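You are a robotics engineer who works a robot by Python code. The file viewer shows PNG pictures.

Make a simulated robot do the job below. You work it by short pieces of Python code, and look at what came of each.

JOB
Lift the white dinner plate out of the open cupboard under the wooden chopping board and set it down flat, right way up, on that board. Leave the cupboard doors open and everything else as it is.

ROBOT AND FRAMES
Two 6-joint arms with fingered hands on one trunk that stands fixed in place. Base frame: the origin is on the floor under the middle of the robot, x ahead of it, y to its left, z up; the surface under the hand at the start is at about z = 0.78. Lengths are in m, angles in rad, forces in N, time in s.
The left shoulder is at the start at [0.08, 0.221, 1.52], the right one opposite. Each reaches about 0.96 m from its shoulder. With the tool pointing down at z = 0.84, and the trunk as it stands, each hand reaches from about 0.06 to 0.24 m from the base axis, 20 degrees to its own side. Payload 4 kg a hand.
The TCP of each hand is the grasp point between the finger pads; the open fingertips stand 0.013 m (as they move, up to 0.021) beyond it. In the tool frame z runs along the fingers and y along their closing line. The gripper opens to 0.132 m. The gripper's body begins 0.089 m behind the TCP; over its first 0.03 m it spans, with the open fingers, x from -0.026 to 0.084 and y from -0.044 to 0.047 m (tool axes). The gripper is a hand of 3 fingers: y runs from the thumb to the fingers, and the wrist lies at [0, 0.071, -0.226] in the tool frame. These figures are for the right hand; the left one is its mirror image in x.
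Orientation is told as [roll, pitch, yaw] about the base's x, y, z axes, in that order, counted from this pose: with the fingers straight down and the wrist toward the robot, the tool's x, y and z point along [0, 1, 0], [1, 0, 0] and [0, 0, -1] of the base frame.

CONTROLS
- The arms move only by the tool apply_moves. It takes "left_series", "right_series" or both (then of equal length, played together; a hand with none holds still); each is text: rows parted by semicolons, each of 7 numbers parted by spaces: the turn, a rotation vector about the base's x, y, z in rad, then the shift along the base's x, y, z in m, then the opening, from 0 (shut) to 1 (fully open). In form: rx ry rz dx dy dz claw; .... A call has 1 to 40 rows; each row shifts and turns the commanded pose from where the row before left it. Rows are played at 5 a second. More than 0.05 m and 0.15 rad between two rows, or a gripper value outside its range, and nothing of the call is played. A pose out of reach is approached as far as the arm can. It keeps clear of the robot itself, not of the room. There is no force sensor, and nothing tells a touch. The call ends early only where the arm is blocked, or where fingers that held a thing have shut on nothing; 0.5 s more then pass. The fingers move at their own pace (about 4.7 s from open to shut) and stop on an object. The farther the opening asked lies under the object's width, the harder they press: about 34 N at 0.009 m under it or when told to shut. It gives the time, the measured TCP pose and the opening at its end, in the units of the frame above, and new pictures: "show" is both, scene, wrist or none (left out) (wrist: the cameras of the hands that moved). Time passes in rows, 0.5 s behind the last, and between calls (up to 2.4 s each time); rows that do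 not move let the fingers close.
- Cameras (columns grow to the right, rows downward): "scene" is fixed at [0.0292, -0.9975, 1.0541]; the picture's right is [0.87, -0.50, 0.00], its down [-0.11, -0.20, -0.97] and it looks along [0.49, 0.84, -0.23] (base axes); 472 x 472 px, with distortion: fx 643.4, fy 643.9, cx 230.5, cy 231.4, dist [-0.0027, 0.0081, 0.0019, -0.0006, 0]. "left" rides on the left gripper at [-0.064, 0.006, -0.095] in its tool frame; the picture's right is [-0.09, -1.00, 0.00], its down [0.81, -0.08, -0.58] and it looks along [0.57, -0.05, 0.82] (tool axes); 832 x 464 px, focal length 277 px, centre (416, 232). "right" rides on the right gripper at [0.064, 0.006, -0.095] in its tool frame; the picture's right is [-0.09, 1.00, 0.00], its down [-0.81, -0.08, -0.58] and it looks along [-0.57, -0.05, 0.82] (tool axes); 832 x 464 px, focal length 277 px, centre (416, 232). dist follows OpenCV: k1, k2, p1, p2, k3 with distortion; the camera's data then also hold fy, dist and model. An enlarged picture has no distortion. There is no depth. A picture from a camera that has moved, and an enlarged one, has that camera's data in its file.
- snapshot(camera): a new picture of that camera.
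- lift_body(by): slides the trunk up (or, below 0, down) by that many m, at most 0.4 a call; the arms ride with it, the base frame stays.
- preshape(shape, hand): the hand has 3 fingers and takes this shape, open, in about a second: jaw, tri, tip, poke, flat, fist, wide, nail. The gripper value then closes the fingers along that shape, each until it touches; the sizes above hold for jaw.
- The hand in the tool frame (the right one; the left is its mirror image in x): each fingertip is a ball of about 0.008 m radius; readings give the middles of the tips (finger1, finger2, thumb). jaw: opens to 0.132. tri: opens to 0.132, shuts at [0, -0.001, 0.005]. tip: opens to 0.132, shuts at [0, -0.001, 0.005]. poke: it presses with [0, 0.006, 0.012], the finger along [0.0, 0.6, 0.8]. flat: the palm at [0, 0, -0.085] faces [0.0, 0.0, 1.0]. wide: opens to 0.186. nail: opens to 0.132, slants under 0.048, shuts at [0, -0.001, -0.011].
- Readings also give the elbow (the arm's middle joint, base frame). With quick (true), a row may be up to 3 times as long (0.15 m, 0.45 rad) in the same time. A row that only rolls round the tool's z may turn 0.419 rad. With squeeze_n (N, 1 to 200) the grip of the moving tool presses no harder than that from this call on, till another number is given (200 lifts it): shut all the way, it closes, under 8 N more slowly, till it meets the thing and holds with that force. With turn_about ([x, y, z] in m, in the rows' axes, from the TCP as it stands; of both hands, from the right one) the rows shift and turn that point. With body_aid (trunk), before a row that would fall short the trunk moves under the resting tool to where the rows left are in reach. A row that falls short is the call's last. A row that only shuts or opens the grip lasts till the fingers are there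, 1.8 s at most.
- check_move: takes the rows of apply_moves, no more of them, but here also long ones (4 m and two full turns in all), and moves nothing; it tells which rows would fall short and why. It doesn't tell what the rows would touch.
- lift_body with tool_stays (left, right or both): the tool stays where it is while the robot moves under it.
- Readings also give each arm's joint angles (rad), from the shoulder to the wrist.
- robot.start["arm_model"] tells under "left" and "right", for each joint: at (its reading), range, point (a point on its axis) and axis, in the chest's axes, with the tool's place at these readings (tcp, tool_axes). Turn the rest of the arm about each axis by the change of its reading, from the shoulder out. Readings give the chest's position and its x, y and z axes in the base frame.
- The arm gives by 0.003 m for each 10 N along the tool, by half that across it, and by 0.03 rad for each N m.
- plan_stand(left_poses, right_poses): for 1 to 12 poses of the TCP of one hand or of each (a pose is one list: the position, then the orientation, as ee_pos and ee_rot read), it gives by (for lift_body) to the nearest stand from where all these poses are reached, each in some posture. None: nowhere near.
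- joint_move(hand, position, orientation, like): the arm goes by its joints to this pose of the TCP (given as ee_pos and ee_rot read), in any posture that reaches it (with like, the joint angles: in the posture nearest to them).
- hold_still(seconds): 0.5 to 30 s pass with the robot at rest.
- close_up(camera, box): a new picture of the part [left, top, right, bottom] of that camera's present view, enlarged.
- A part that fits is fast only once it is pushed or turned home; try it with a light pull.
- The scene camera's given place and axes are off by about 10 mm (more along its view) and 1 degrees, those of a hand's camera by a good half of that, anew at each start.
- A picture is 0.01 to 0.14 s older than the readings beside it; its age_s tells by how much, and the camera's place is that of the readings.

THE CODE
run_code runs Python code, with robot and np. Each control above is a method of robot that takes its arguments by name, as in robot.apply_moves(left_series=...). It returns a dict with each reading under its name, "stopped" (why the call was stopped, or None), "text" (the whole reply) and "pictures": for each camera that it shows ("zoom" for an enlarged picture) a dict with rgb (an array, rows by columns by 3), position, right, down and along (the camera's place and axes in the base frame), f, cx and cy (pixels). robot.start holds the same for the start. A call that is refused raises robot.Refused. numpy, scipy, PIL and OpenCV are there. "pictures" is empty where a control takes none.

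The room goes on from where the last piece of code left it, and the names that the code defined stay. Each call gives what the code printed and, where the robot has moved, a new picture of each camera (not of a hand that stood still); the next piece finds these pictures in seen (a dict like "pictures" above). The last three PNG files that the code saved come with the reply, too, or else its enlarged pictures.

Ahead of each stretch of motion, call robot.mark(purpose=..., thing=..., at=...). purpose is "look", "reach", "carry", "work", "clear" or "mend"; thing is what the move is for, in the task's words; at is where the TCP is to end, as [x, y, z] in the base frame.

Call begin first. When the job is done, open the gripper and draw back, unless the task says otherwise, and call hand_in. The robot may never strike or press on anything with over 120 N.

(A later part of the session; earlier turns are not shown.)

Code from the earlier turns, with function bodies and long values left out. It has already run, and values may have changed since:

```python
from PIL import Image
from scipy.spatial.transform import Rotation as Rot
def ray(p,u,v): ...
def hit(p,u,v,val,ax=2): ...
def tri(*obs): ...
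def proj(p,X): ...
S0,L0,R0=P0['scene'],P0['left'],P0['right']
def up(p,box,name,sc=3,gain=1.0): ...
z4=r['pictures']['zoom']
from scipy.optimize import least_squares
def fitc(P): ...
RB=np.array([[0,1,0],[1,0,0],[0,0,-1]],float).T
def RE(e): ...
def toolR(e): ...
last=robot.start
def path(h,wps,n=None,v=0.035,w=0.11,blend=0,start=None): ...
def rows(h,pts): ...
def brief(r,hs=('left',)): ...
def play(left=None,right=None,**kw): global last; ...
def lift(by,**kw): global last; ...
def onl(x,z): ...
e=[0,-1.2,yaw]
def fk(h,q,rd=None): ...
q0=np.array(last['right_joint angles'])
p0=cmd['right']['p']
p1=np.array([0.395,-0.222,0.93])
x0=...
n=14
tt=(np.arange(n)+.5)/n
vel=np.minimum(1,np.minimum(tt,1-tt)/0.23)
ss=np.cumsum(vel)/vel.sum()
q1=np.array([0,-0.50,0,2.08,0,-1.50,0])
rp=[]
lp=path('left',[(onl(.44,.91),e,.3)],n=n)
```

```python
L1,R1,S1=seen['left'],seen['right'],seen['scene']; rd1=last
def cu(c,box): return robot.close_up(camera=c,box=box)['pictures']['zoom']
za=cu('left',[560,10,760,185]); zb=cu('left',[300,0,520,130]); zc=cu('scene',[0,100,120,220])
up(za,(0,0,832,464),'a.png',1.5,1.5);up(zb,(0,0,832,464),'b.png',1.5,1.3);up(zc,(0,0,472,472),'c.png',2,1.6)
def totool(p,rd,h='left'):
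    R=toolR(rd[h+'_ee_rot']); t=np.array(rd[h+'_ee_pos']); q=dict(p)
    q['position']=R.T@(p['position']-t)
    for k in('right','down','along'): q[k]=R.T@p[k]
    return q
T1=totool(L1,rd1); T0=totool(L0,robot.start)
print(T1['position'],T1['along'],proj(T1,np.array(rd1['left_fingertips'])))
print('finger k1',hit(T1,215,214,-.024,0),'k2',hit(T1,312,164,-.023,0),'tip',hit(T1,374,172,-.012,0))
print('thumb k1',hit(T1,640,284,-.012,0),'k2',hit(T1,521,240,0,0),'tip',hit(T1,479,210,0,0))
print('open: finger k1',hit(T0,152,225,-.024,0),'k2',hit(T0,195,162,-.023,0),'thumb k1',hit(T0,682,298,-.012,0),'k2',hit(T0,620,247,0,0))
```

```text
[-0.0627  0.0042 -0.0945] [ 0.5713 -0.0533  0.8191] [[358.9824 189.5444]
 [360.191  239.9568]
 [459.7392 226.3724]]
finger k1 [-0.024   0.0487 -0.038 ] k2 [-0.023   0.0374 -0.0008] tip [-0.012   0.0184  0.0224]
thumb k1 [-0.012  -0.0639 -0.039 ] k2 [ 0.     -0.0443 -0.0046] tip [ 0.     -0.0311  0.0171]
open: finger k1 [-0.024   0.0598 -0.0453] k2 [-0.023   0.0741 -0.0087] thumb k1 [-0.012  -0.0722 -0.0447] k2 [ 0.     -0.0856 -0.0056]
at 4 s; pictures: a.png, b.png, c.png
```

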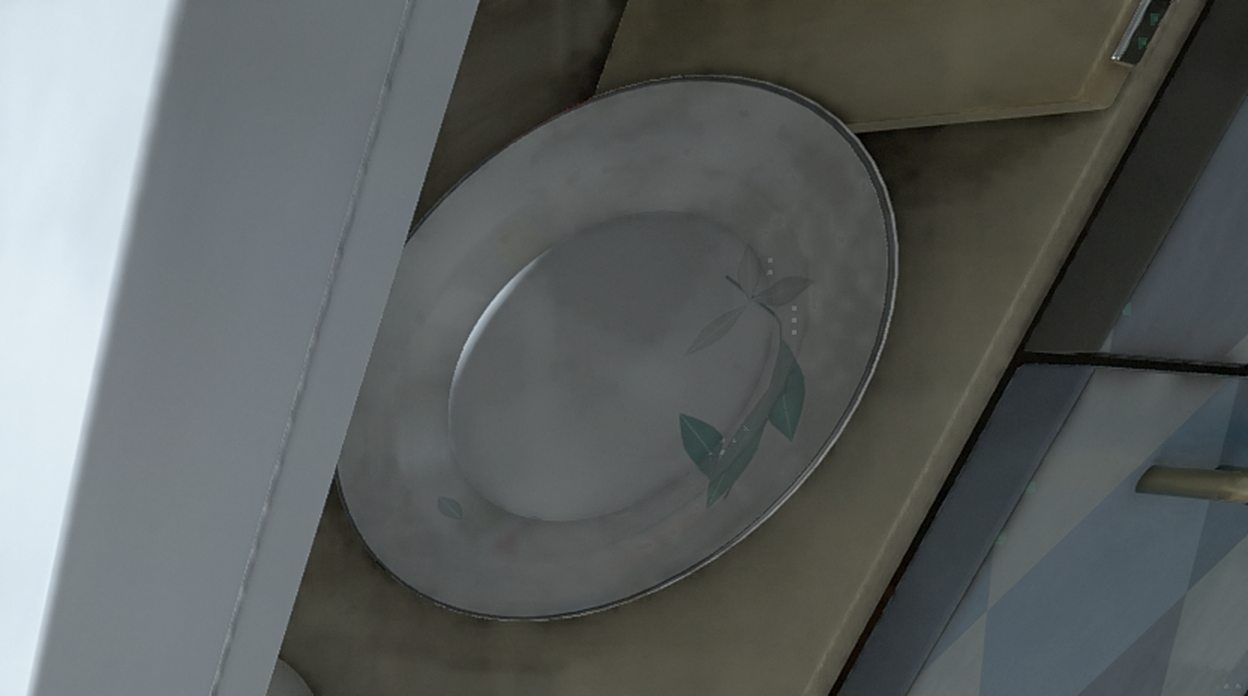

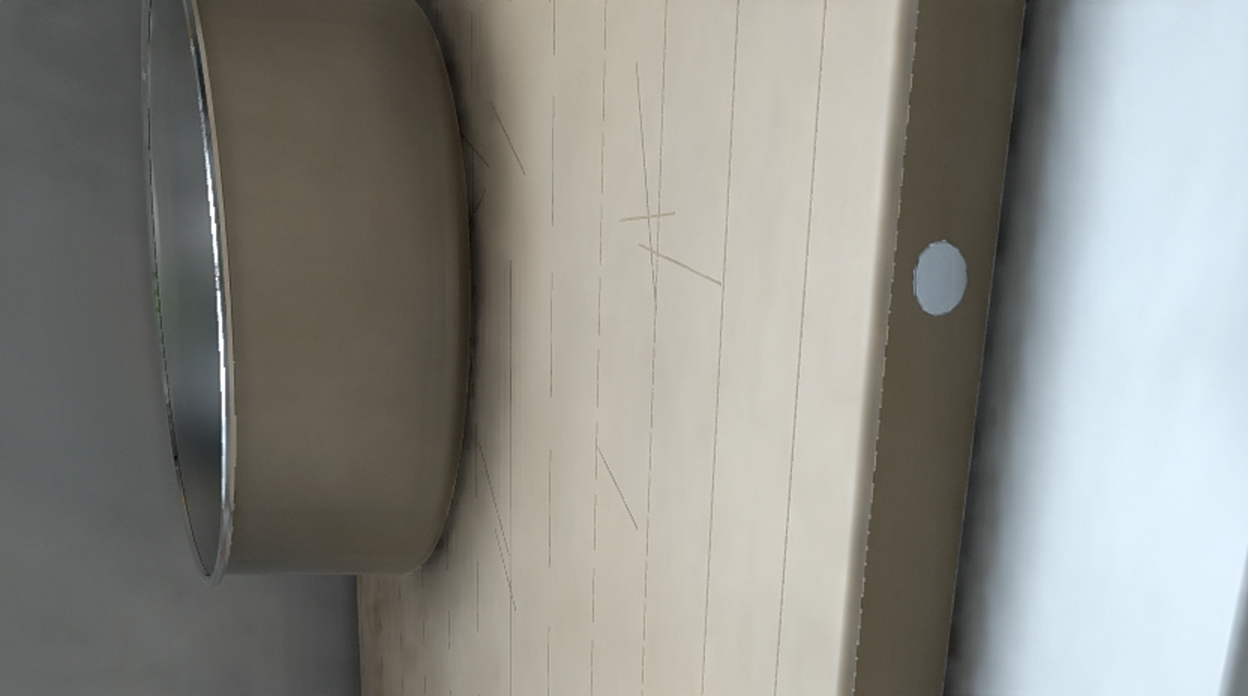

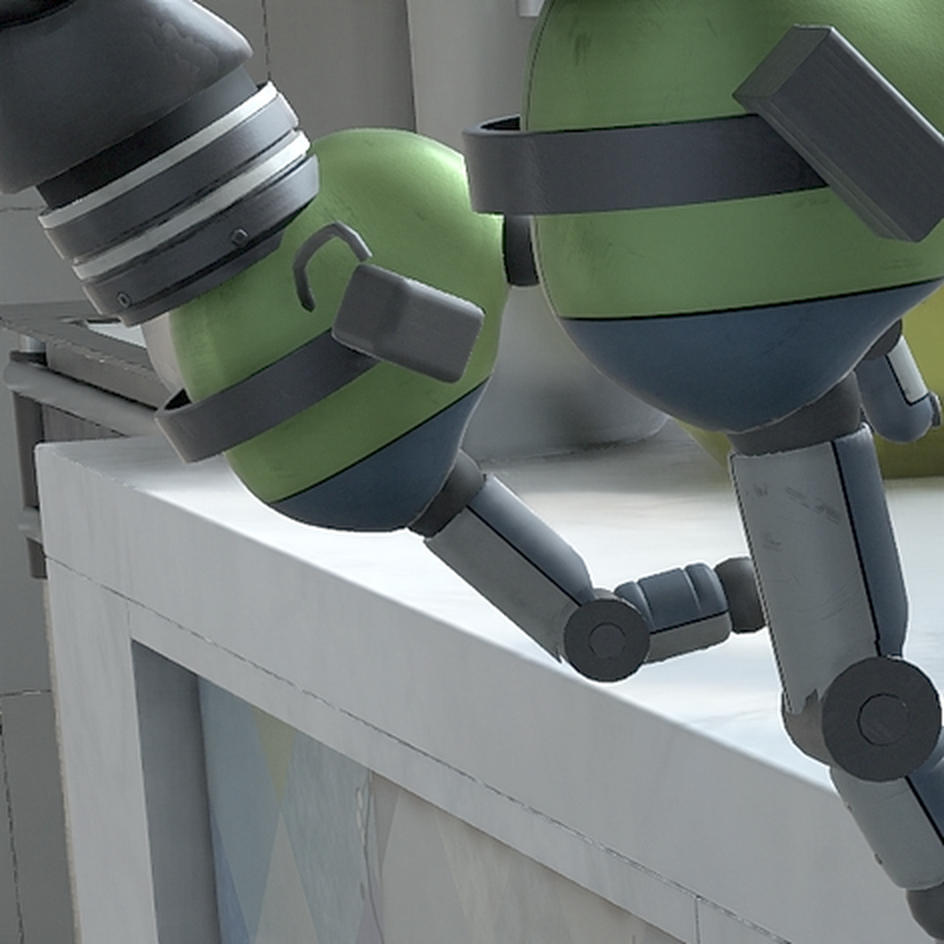

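```python
zt1=cu('left',[330,130,550,270]); zfull1=cu('left',[416,0,832,232]); zfull1b=cu('left',[416,180,832,412])
r=lift(-0.4)
```

```text
t 9.2 stopped None chest [0.001, 0.0013, 1.1193]
left [0.4382, 0.1678, 0.5124] [-0.007, -1.196, -0.141] 0.0387 [[-0.0117, 0.0278, 0.0048], [0.0123, 0.0281, 0.0052], [0.0004, -0.0274, 0.004]] [-0.148, -0.499, 0.0, 1.845, 0.003, -0.848, 0.0] elbow [-0.0663, 0.2439, 0.7722]
right [0.3791, -0.2216, 0.5286] [0.001, -0.774, -0.001] 0.1321 [[0.0118, 0.0731, 0.0048], [-0.0122, 0.0733, 0.0041], [0.0003, -0.0753, 0.0034]] [0.005, -0.508, 0.0, 2.087, 0.0, -1.503, -0.003] elbow [-0.069, -0.2224, 0.7767]
at 9 s; pictures: scene, right, left, 034_zoom.png, 035_zoom.png, 036_zoom.png
```

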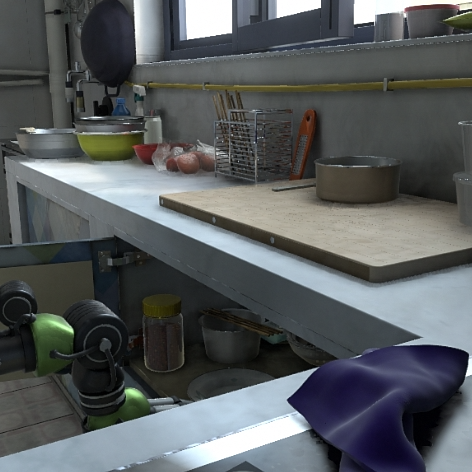

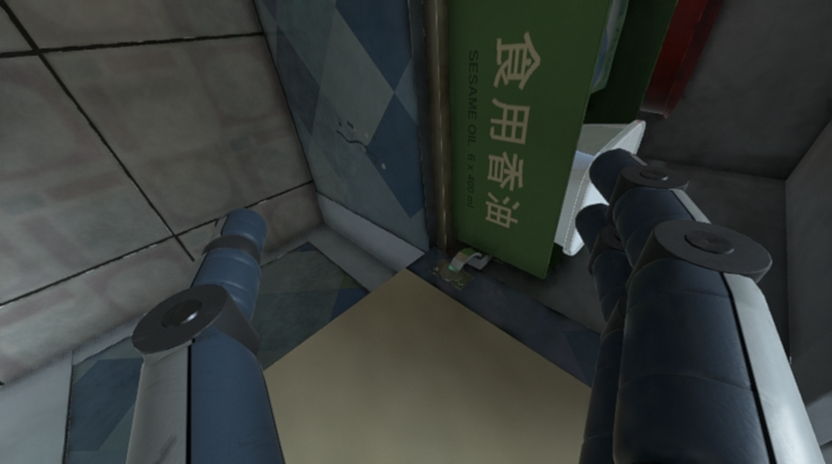

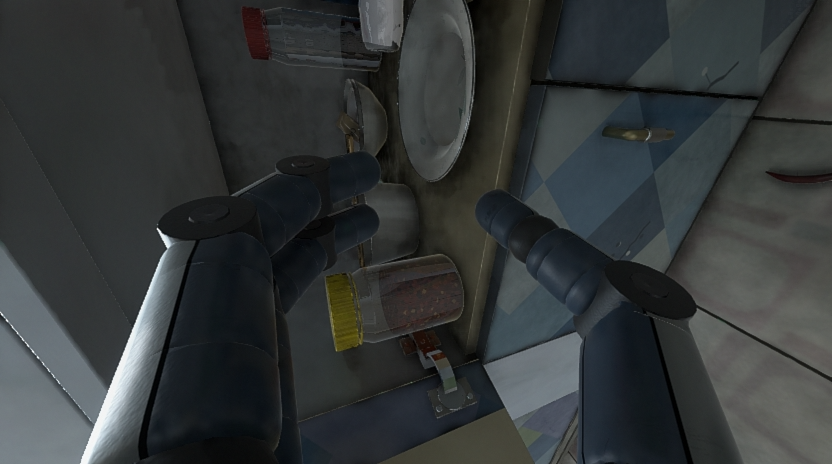

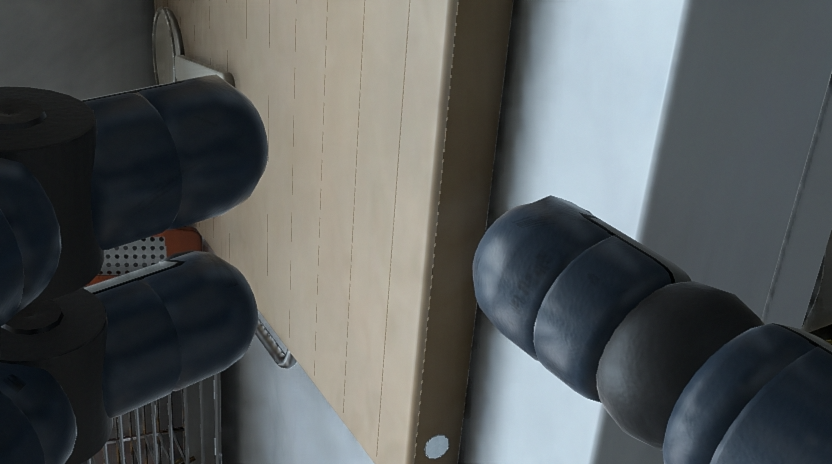

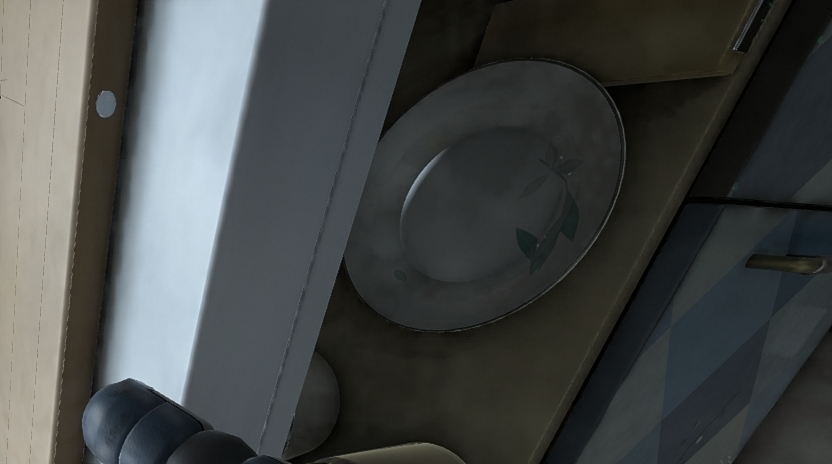

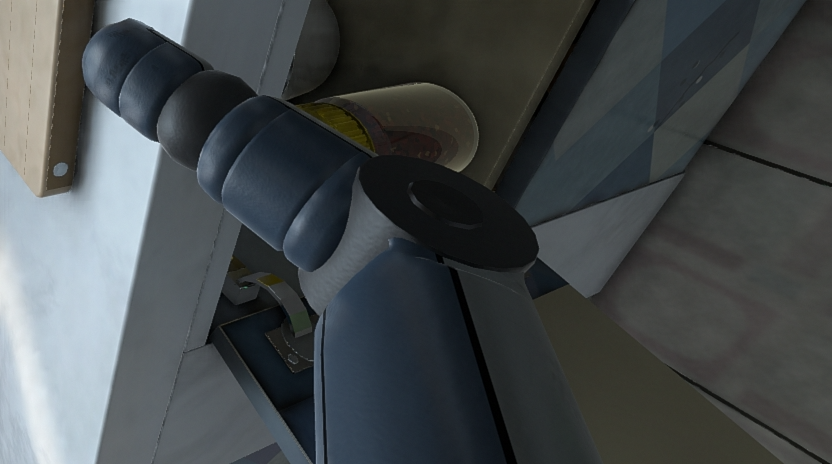

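```python
L2,R2,S2=seen['left'],seen['right'],seen['scene']; rd2=last
zd=cu('left',[340,0,620,190]); ze=cu('left',[310,130,560,270]); zf=cu('left',[330,230,650,430])
up(zd,(0,0,832,464),'a.png',2,1.6);up(ze,(0,0,832,464),'b.png',2,1.8);up(zf,(0,0,832,464),'c.png',2,1.6)
print(robot.snapshot(camera='left').keys())
```

```text
dict_keys(['stopped', 'text', 'taken', 'pictures'])
at 9 s; pictures: a.png, b.png, c.png
```

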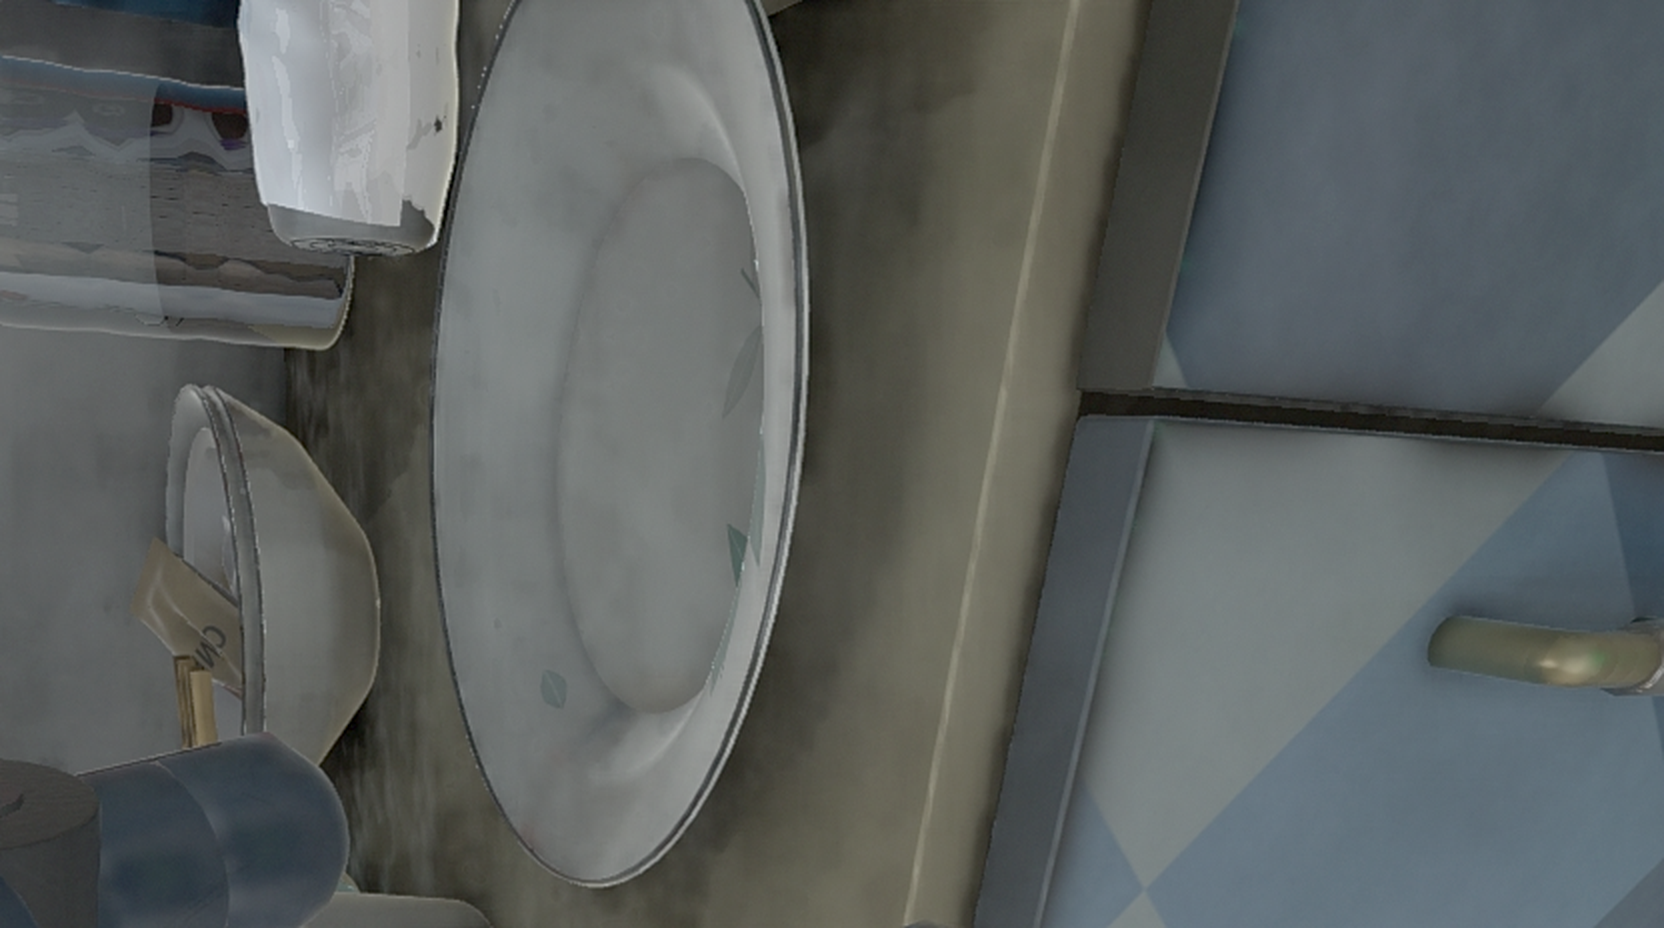

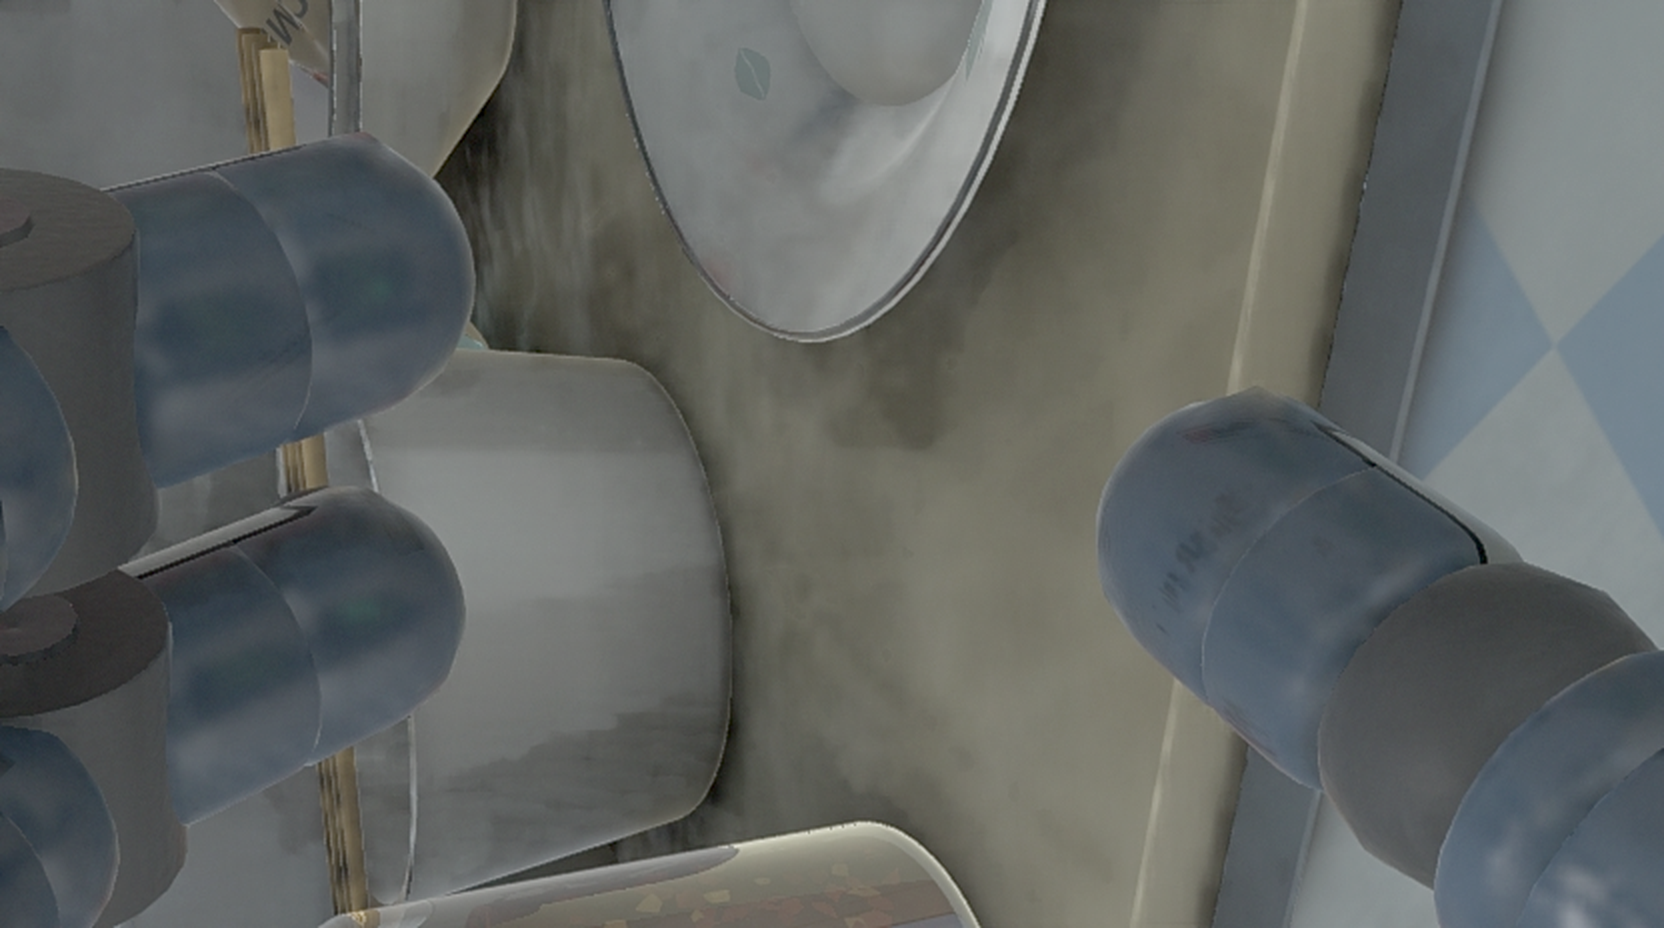

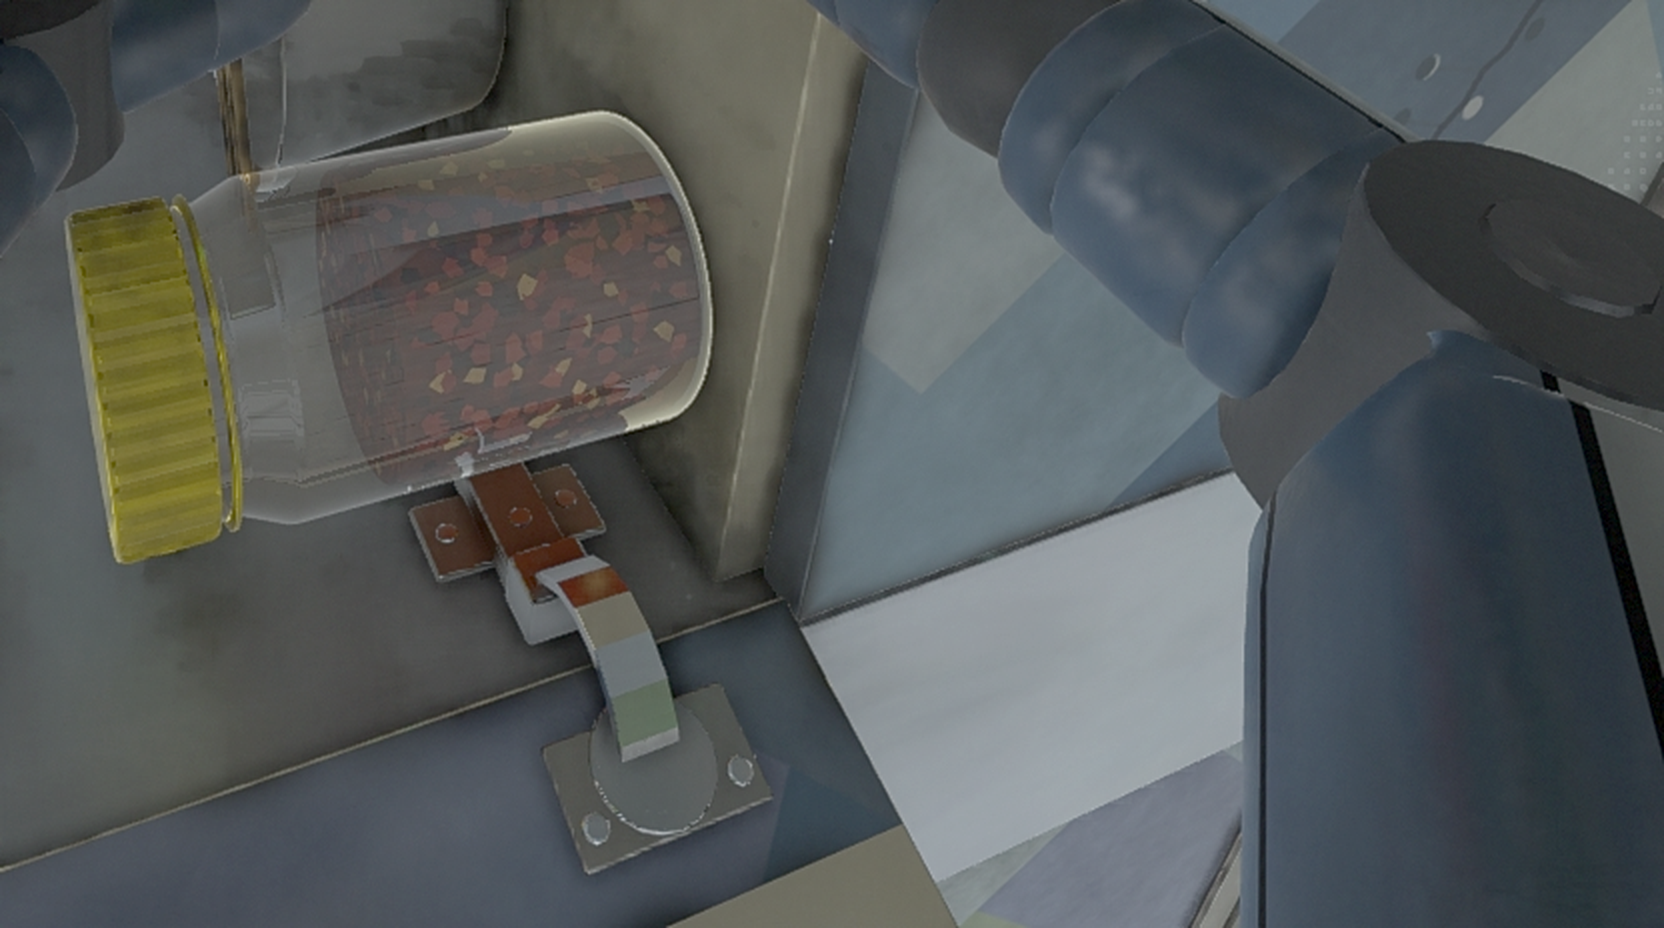

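```python
def corr(p,rd,c,h='left'):
    R=toolR(rd[h+'_ee_rot']); Q=R@Rot.from_rotvec(c[3:6]).as_matrix()@R.T; q=dict(p)
    q['position']=p['position']+R@c[:3]
    for k in('right','down','along'): q[k]=Q@p[k]
    return q
def tips(rd,h='left'): return np.array(rd[h+'_fingertips'])@toolR(rd[h+'_ee_rot']).T+np.array(rd[h+'_ee_pos'])
tipobs=np.array([(336,280),(343,610),(1238,535)])/2
rimA=np.array([(420,222),(470,177),(530,131),(600,95),(700,74),(780,87),(850,130),(885,185),(898,260),(886,340),(850,420),(790,498),(700,567),(610,607),(525,621),(440,605),(380,563),(345,510)])/1.5
rimD=np.array([(500,10),(470,120),(445,240),(431,400),(435,550),(455,700),(490,800),(540,865),(595,887),(660,858),(720,775),(770,650),(800,500),(810,350),(803,200),(783,70)])/2
inA=np.array([(449,410),(465,345),(505,285),(555,247),(620,217),(680,211),(740,232),(778,300),(755,400),(690,470),(620,508),(555,521),(490,505),(458,465)])/1.5
inD=np.array([(690,158),(640,175),(600,230),(573,320),(558,430),(560,550),(580,640),(620,700),(660,714),(700,690),(738,185)])/2
pairs=[((1017,366),(1080,420)),((1092,368),(1152,420)),((1137,487),(1428,650)),((450,508),(553,689)),((680,414),(728,524)),((688,353),(722,420)),((726,276),(741,268))]
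pairs=[(np.array(a)/1.5,np.array(b)/2) for a,b in pairs]
def res(x):
    c=x[:6]; A=corr(za,rd1,c); D=corr(zd,rd2,c); E=corr(ze,rd2,c); o=[]
    o+=list(((proj(E,tips(rd2))-tipobs)/6).ravel())
    for P,pts,z,r,s in((A,rimA,x[8],x[9],.0007),(D,rimD,x[8],x[9],.0007),(A,inA,x[10],x[11],.0015),(D,inD,x[10],x[11],.0015)):
        o+=[(np.linalg.norm(hit(P,u,v,z)[:2]-x[6:8])-r)/s for u,v in pts]
    o+=[tri((A,*a),(D,*b))[1][0]/.0007 for a,b in pairs]
    o+=list(c[:3]/.005)+list(c[3:]/.008)
    return np.array(o)
sol=least_squares(res,np.r_[np.zeros(6),.69,.13,.39,.105,.375,.06],x_scale=.01); print(sol.x,sol.cost); print(res(sol.x)); CC=sol.x[:6]
A=corr(za,rd1,CC); D=corr(zd,rd2,CC); F=corr(zf,rd2,CC)
for a,b in pairs: print(tri((A,*a),(D,*b)))
for z in (.355,.36,.365,.37,.375): print(z,hit(A,1000/1.5,335/1.5,z),hit(A,815/1.5,675/1.5,z),hit(D,1072/2,5/2,z),hit(D,908/2,920/2,z),hit(F,722/2,570/2,z))
```

```text
[ 0.0082  0.0051  0.0005  0.0038  0.0006 -0.0031  0.6732  0.128   0.4118
  0.1009  0.3889  0.0596] 64.43885171205505
[ 0.356  -0.6012  0.0255  0.6133 -0.5873  0.2451  0.9079 -2.0979 -0.9203
  0.0893  0.0464 -1.0371 -1.081  -1.1355 -1.1291 -0.5629 -0.0449  0.7034
  0.2344  0.4325  0.9331  0.3692 -0.5046  0.522   7.1751  2.145   1.1258
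 -1.9402 -4.3756 -0.4535 -0.1166 -0.773   0.25    1.2272  1.4947  2.106
  0.9756 -0.7086 -2.0563 -1.8009 -0.176   0.1599  0.5164 -0.4742 -0.2778
 -0.1929  0.0862  0.2904  0.5781 -0.2232 -0.4669  0.1238  0.9271  0.2873
 -0.5156  0.8901  1.8868  0.4222 -0.9127 -1.0054 -0.5562 -0.4823  0.0512
 -0.1995 -0.7368  0.1429  0.      1.      0.2857  0.2857  0.7143  0.1429
  1.6342  1.0123  0.0997  0.479   0.0806 -0.3867]
(array([0.5544, 0.1187, 0.3685]), [0.0001, 0.0001])
(array([0.5362, 0.1186, 0.3704]), [0.0, 0.0])
(array([0.534 , 0.1551, 0.2902]), [0.0007, 0.0007])
(array([0.7076, 0.1878, 0.3968]), [0.0002, 0.0002])
(array([0.6359, 0.1407, 0.3882]), [0.0002, 0.0002])
(array([0.6417, 0.1195, 0.389 ]), [0.0005, 0.0005])
(array([0.6398, 0.0919, 0.389 ]), [0.0001, 0.0001])
0.355 [0.5676 0.1093 0.355 ] [0.5682 0.2317 0.355 ] [0.5921 0.0533 0.355 ] [0.5918 0.2215 0.355 ] [0.5908 0.4916 0.355 ]
0.36 [0.5658 0.1094 0.36  ] [0.5663 0.2308 0.36  ] [0.586  0.0551 0.36  ] [0.5857 0.2191 0.36  ] [0.5848 0.4825 0.36  ]
0.365 [0.5639 0.1095 0.365 ] [0.5645 0.2299 0.365 ] [0.58   0.0569 0.365 ] [0.5797 0.2168 0.365 ] [0.5788 0.4735 0.365 ]
0.37 [0.5621 0.1096 0.37  ] [0.5627 0.229  0.37  ] [0.5739 0.0587 0.37  ] [0.5737 0.2144 0.37  ] [0.5728 0.4645 0.37  ]
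0.375 [0.5602 0.1098 0.375 ] [0.5608 0.2281 0.375 ] [0.5679 0.0605 0.375 ] [0.5676 0.212  0.375 ] [0.5667 0.4555 0.375 ]
at 9 s; pictures: none, as the robot has not moved
```

```python
from scipy.ndimage import map_coordinates, gaussian_filter
from PIL import ImageDraw
th=np.linspace(0,2*np.pi,1441)
def circ(c,r,z): return np.c_[c[0]+r*np.cos(th),c[1]+r*np.sin(th),np.full(len(th),z)]
def sd(curve,pts):
    o=[]
    for q in pts:
        i=np.argmin(np.linalg.norm(curve[:-1]-q,axis=1)); t=curve[i+1]-curve[i]; t/=np.linalg.norm(t); d=q-curve[i]; o.append(t[0]*d[1]-t[1]*d[0])
    return np.array(o)
def res(x):
    c=x[:6]; A=corr(za,rd1,c); D=corr(zd,rd2,c); E=corr(ze,rd2,c); o=[]
    o+=list(((proj(E,tips(rd2))-tipobs)/6).ravel())
    for P,pts,z,r,s in((A,rimA,x[8],x[9],1),(D,rimD,x[8],x[9],1),(A,inA,x[10],x[11],2),(D,inD,x[10],x[11],2)):
        o+=list(sd(proj(P,circ(x[6:8],r,z)),pts)/s)
    o+=list(c[:3]/.005)+list(c[3:]/.008)
    return np.array(o)
sol=least_squares(res,sol.x,x_scale=.01,diff_step=None,loss='soft_l1'); print(sol.x,sol.cost); CC=sol.x[:6]; PC=sol.x[6:8]; ZR,RR=sol.x[8:10]
A=corr(za,rd1,CC); D=corr(zd,rd2,CC); F=corr(zf,rd2,CC)
for z in (.378,.382,.386): print(z,hit(A,1000/1.5,335/1.5,z),hit(A,815/1.5,675/1.5,z),hit(D,1072/2,5/2,z),hit(D,908/2,920/2,z))
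for z in (.395,.40,.405,.41):
    X=hit(D,763/2,400/2,z); print('shoulder contour',z,np.linalg.norm(X[:2]-PC))
T2=totool(corr(L2,rd2,CC),rd2); print(T2['position'])
print('finger k1',hit(T2,206,215,-.024,0),'k2',hit(T2,301,164,-.0225,0))
print('thumb k1',hit(T2,652,289,-.012,0),'k2',hit(T2,535,241,0,0))
T1=totool(corr(L1,rd1,CC),rd1)
print('finger k1',hit(T1,215,216,-.024,0),'k2',hit(T1,312,164,-.0225,0))
print('thumb k1',hit(T1,640,286,-.012,0),'k2',hit(T1,521,240,0,0))
T0=totool(corr(L0,robot.start,CC),robot.start)
print('open: finger k1',hit(T0,152,225,-.024,0),'k2',hit(T0,195,162,-.0225,0),'thumb k1',hit(T0,682,300,-.012,0),'k2',hit(T0,620,250,0,0),proj(T0,np.array(robot.start['left_fingertips'])))
def draw(p,curves,name,sc=2,gain=1.5):
    im=Image.fromarray(np.clip(255*(p['rgb']/255.)**(1/gain),0,255).astype(np.uint8)); im=im.resize((int(im.width*sc),int(im.height*sc)),Image.LANCZOS); d=ImageDraw.Draw(im)
    for c in curves:
        for u,v in np.atleast_2d(proj(p,c))*sc: d.ellipse([u-1.5,v-1.5,u+1.5,v+1.5],fill='red')
    im.save(name)
cs=[circ(PC,RR,ZR)[::20],circ(PC,sol.x[11],sol.x[10])[::30]]
draw(D,cs,'a.png');draw(A,cs,'b.png',1.5);draw(z4,cs,'c.png',1.5)
```

```text
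[ 0.0083  0.005   0.0006  0.0039  0.0002 -0.0017  0.6737  0.1288  0.4115
  0.1008  0.3887  0.0597] 25.79044206845004
0.378 [0.5593 0.1105 0.378 ] [0.56   0.2282 0.378 ] [0.5642 0.0618 0.378 ] [0.5643 0.2108 0.378 ]
0.382 [0.5578 0.1106 0.382 ] [0.5586 0.2275 0.382 ] [0.5593 0.0632 0.382 ] [0.5594 0.2089 0.382 ]
0.386 [0.5564 0.1107 0.386 ] [0.5571 0.2267 0.386 ] [0.5545 0.0646 0.386 ] [0.5546 0.207  0.386 ]
shoulder contour 0.395 0.05946941055170777
shoulder contour 0.4 0.0675138843847943
shoulder contour 0.405 0.07560303746253513
shoulder contour 0.41 0.08372392046411768
[-0.0548  0.0113 -0.0946]
finger k1 [-0.024   0.0478 -0.05  ] k2 [-0.0225  0.0407 -0.0188]
thumb k1 [-0.012  -0.0486 -0.0493] k2 [ 0.     -0.0367 -0.0161]
finger k1 [-0.024   0.0434 -0.0502] k2 [-0.0225  0.0354 -0.0187]
thumb k1 [-0.012  -0.0476 -0.0483] k2 [ 0.     -0.0333 -0.016 ]
open: finger k1 [-0.024   0.0528 -0.0554] k2 [-0.0225  0.0651 -0.0251] thumb k1 [-0.012  -0.0545 -0.0532] k2 [ 0.     -0.068  -0.0189] [[232.9119 156.6861]
 [246.9336 212.8288]
 [603.8989 215.4153]]
at 9 s; pictures: a.png, b.png, c.png
```

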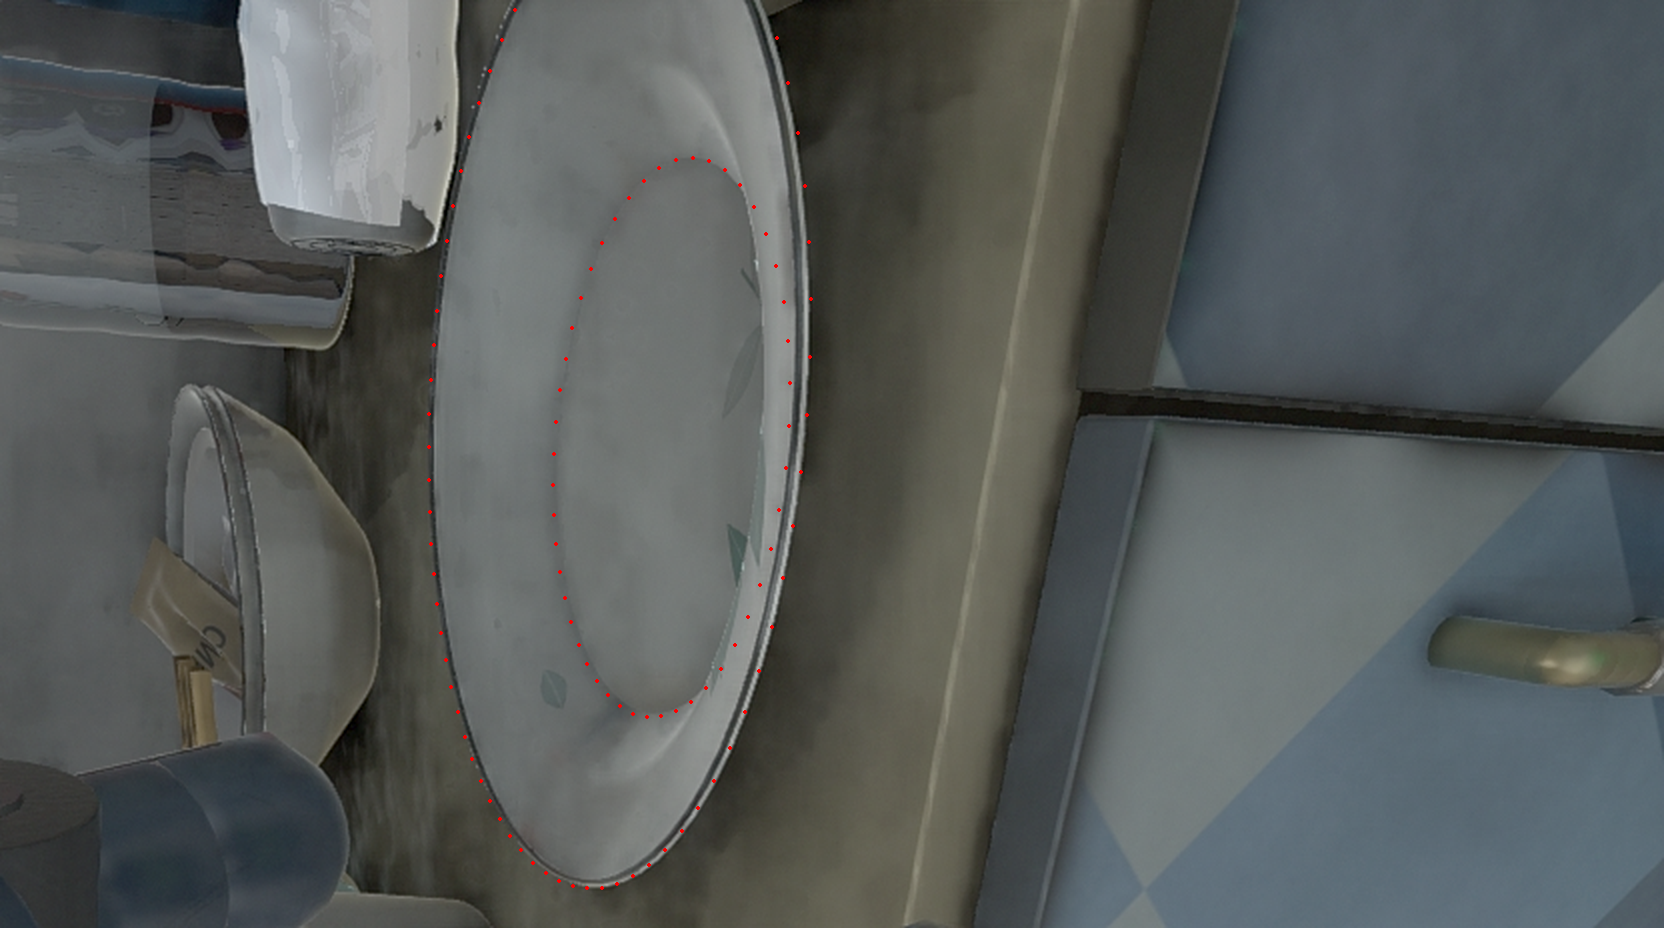

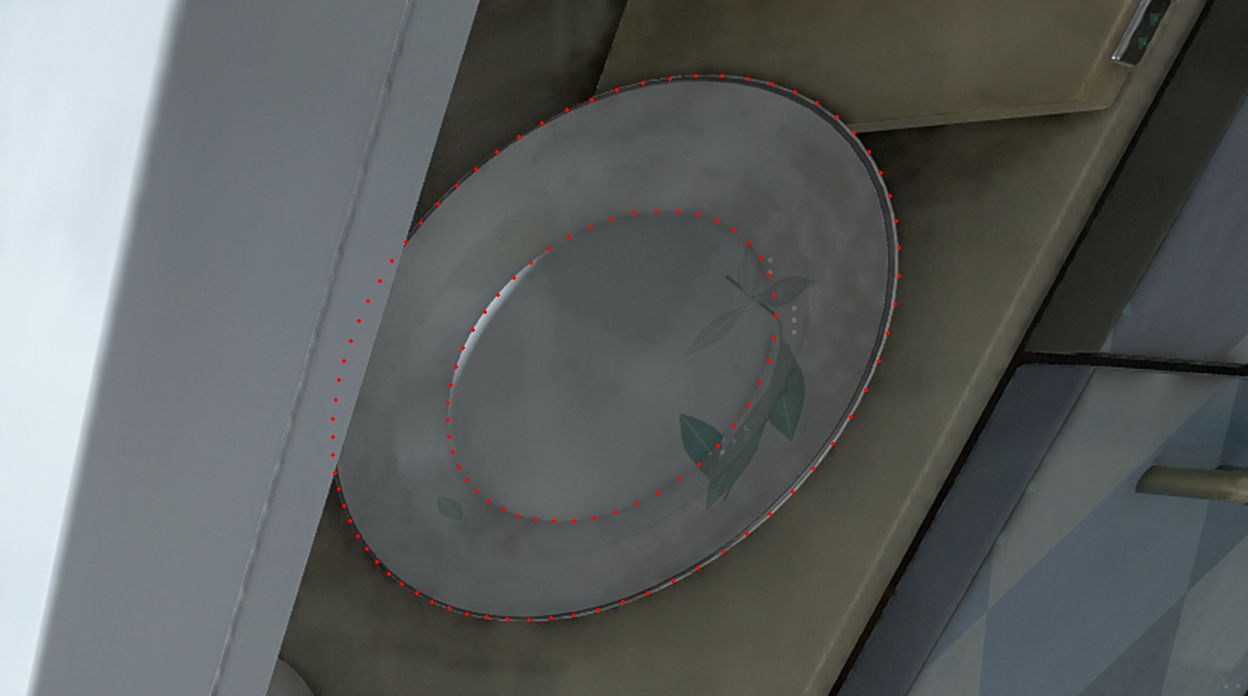

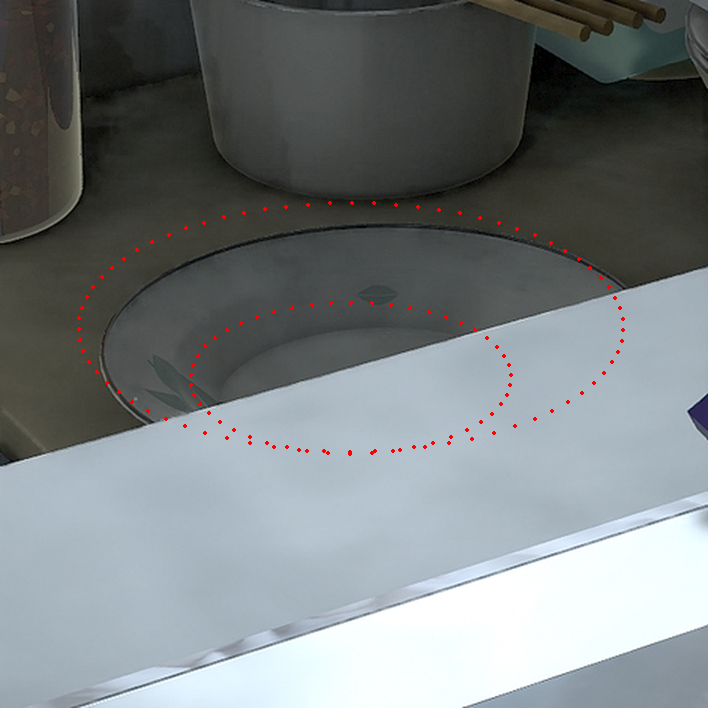

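```python
B=corr(zb,rd1,CC); ZT=corr(zt1,rd1,CC); L0c=corr(L0,robot.start,CC); L1c=corr(L1,rd1,CC)
print('board corner',tri((L0c,463,256),(L1c,436,277)))
for z in (.80,.805,.81,.815): print(z,'edge',hit(B,915/1.5,5/1.5,z),hit(B,857/1.5,690/1.5,z),hit(L0c,531,0,z),hit(L0c,470,240,z),'pot',hit(B,472/1.5,280/1.5,z),hit(B,430/1.5,560/1.5,z))
def ik(h,p,R,q,rd=None):
    idx=[0,1,3,4,5,6]; q=np.array(q,float); qs=q.copy()
    def f(x):
        q[idx]=x; a,b,_=fk(h,q,rd); return np.r_[a-p,.3*Rot.from_matrix(b@(R.as_matrix()@RB).T).as_rotvec(),.001*(x-qs[idx])]
    s=least_squares(f,q[idx].copy()); q[idx]=s.x; return q.copy(),np.linalg.norm(s.fun[:6])
psi=-0.35; U=np.array([np.cos(psi),np.sin(psi),0]); ZS=0.383
def ori(al,ps=psi): return RE([0,-np.pi/2+np.radians(al),ps])
def tcp_for(tip,R,loc): return np.array(tip)-R.as_matrix()@RB@np.array(loc)
pre=tcp_for(np.r_[PC,ZS+.016]-0.135*U,ori(7),[0,-.049,.007]); gr=tcp_for(np.r_[PC,ZS+.011]-0.082*U,ori(7),[0,-.049,.007]); print(pre,gr)
lp=path('left',[(pre,ori(7),.62)],v=.02,w=.06)
al=lp+[(gr,ori(7),.62),(gr+[0,0,.04],ori(0),0),(gr+[-.12,-.005,.05],ori(-5),0),(gr+[-.255,-.015,.05],ori(-5),0),(gr+[-.1,-.04,.07],ori(-5),0),(gr+[.08,-.08,.05],ori(0),0),(gr+[.08,-.08,.015],ori(12),0)]
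q=last['left_joint angles']
for p,R,g in al:
    q,er=ik('left',p,R,q); print(p,q,round(er,4))
print(robot.check_move(left_series=rows('left',al))['text'])
```

```text
board corner (array([0.6192, 0.3529, 0.8044]), [0.0019, 0.0019])
0.8 edge [0.6206 0.0526 0.8   ] [0.6176 0.1593 0.8   ] [0.6174 0.1393 0.8   ] [0.6166 0.3351 0.8   ] pot [0.8865 0.07   0.8   ] [0.948  0.1543 0.8   ]
0.805 edge [0.6118 0.055  0.805 ] [0.6088 0.1582 0.805 ] [0.6164 0.1399 0.805 ] [0.6157 0.3316 0.805 ] pot [0.8691 0.0718 0.805 ] [0.9286 0.1533 0.805 ]
0.81 edge [0.6029 0.0573 0.81  ] [0.6001 0.1571 0.81  ] [0.6154 0.1404 0.81  ] [0.6147 0.3281 0.81  ] pot [0.8516 0.0736 0.81  ] [0.9092 0.1524 0.81  ]
0.815 edge [0.5941 0.0596 0.815 ] [0.5914 0.156  0.815 ] [0.6144 0.141  0.815 ] [0.6137 0.3246 0.815 ] pot [0.8342 0.0753 0.815 ] [0.8898 0.1514 0.815 ]
[0.5459 0.1754 0.4485] [0.5957 0.1572 0.4435]
[0.4412 0.168  0.5106] [-0.1399 -0.4877  0.      1.8331  0.0128 -0.8435 -0.0184] 0.0
[0.4503 0.1687 0.5052] [-0.1115 -0.4644  0.      1.7908  0.0471 -0.8046 -0.0809] 0.0
[0.4642 0.1696 0.497 ] [-0.0709 -0.4265  0.      1.7227  0.1063 -0.7472 -0.181 ] 0.0
[0.4781 0.1706 0.4887] [-0.034  -0.3859  0.      1.6503  0.1744 -0.6925 -0.2878] 0.0
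[0.4921 0.1716 0.4804] [-0.0004 -0.3424  0.      1.573   0.2531 -0.6408 -0.4031] 0.0
[0.506  0.1726 0.4722] [ 0.0299 -0.2957  0.      1.4901  0.3445 -0.5921 -0.5297] 0.0
[0.5199 0.1736 0.4639] [ 0.0573 -0.2455  0.      1.4004  0.4513 -0.5472 -0.6709] 0.0
[0.5338 0.1745 0.4557] [ 0.082  -0.1909  0.      1.3024  0.5771 -0.5068 -0.8306] 0.0
[0.5429 0.1752 0.4503] [ 0.0967 -0.1525  0.      1.2329  0.6714 -0.4834 -0.9472] 0.0
[0.5459 0.1754 0.4485] [ 0.1014 -0.1391  0.      1.2085  0.7053 -0.4762 -0.9886] 0.0
[0.5957 0.1572 0.4435] [ 0.0281  0.003   0.      1.0416  0.6712 -0.4166 -0.9109] 0.0
[0.5957 0.1572 0.4835] [ 0.0405 -0.0495  0.      1.1459  0.8597 -0.3948 -1.0787] 0.0
[0.4757 0.1522 0.4935] [ 0.0509 -0.3452  0.      1.3693  1.2652 -0.3416 -1.4863] 0.0
[0.3407 0.1422 0.4935] [-0.016  -0.63    0.      1.4974  1.7911 -0.2788 -1.9961] 0.0
[0.4957 0.1172 0.5135] [-0.1273 -0.3282  0.      1.4286  0.8732 -0.2387 -0.9879] 0.0001
[0.6757 0.0772 0.4935] [-0.1733  0.1925  0.      0.8834  0.5707 -0.2525 -0.6701] 0.0
[0.6757 0.0772 0.4585] [-0.1817  0.2368  0.      0.857   0.2395 -0.4516 -0.349 ] 0.0
every row is in reach
left fingertips at the last pose, as now bent (base frame): [[0.682, 0.061, 0.483], [0.69, 0.084, 0.483], [0.674, 0.077, 0.428]]
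at 9 s; pictures: scene
```

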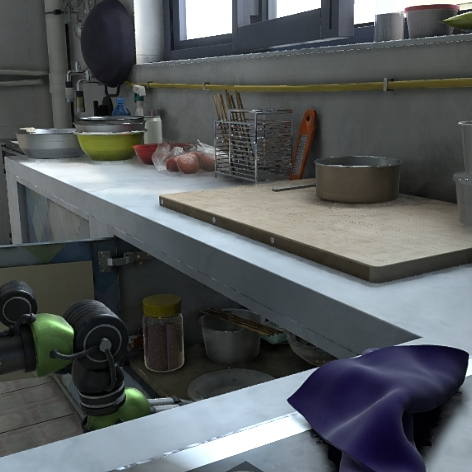

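```python
robot.mark(purpose='reach',thing='white dinner plate',at=[float(x) for x in gr])
r=play(left=lp)
zg=cu('left',[380,0,760,280]); up(zg,(0,0,832,464),'a.png',2,1.7)
```

```text
t 11.9 stopped None chest [0.0005, -0.0002, 1.1203]
left [0.5461, 0.1746, 0.4456] [-0.024, -1.454, -0.322] 0.0827 [[-0.0119, 0.0479, 0.0052], [0.0118, 0.0483, 0.0047], [0.0, -0.0483, 0.0045]] [0.106, -0.141, 0.0, 1.201, 0.74, -0.468, -1.025] elbow [0.0648, 0.2187, 0.7436]
at 12 s; pictures: scene, left, a.png
```

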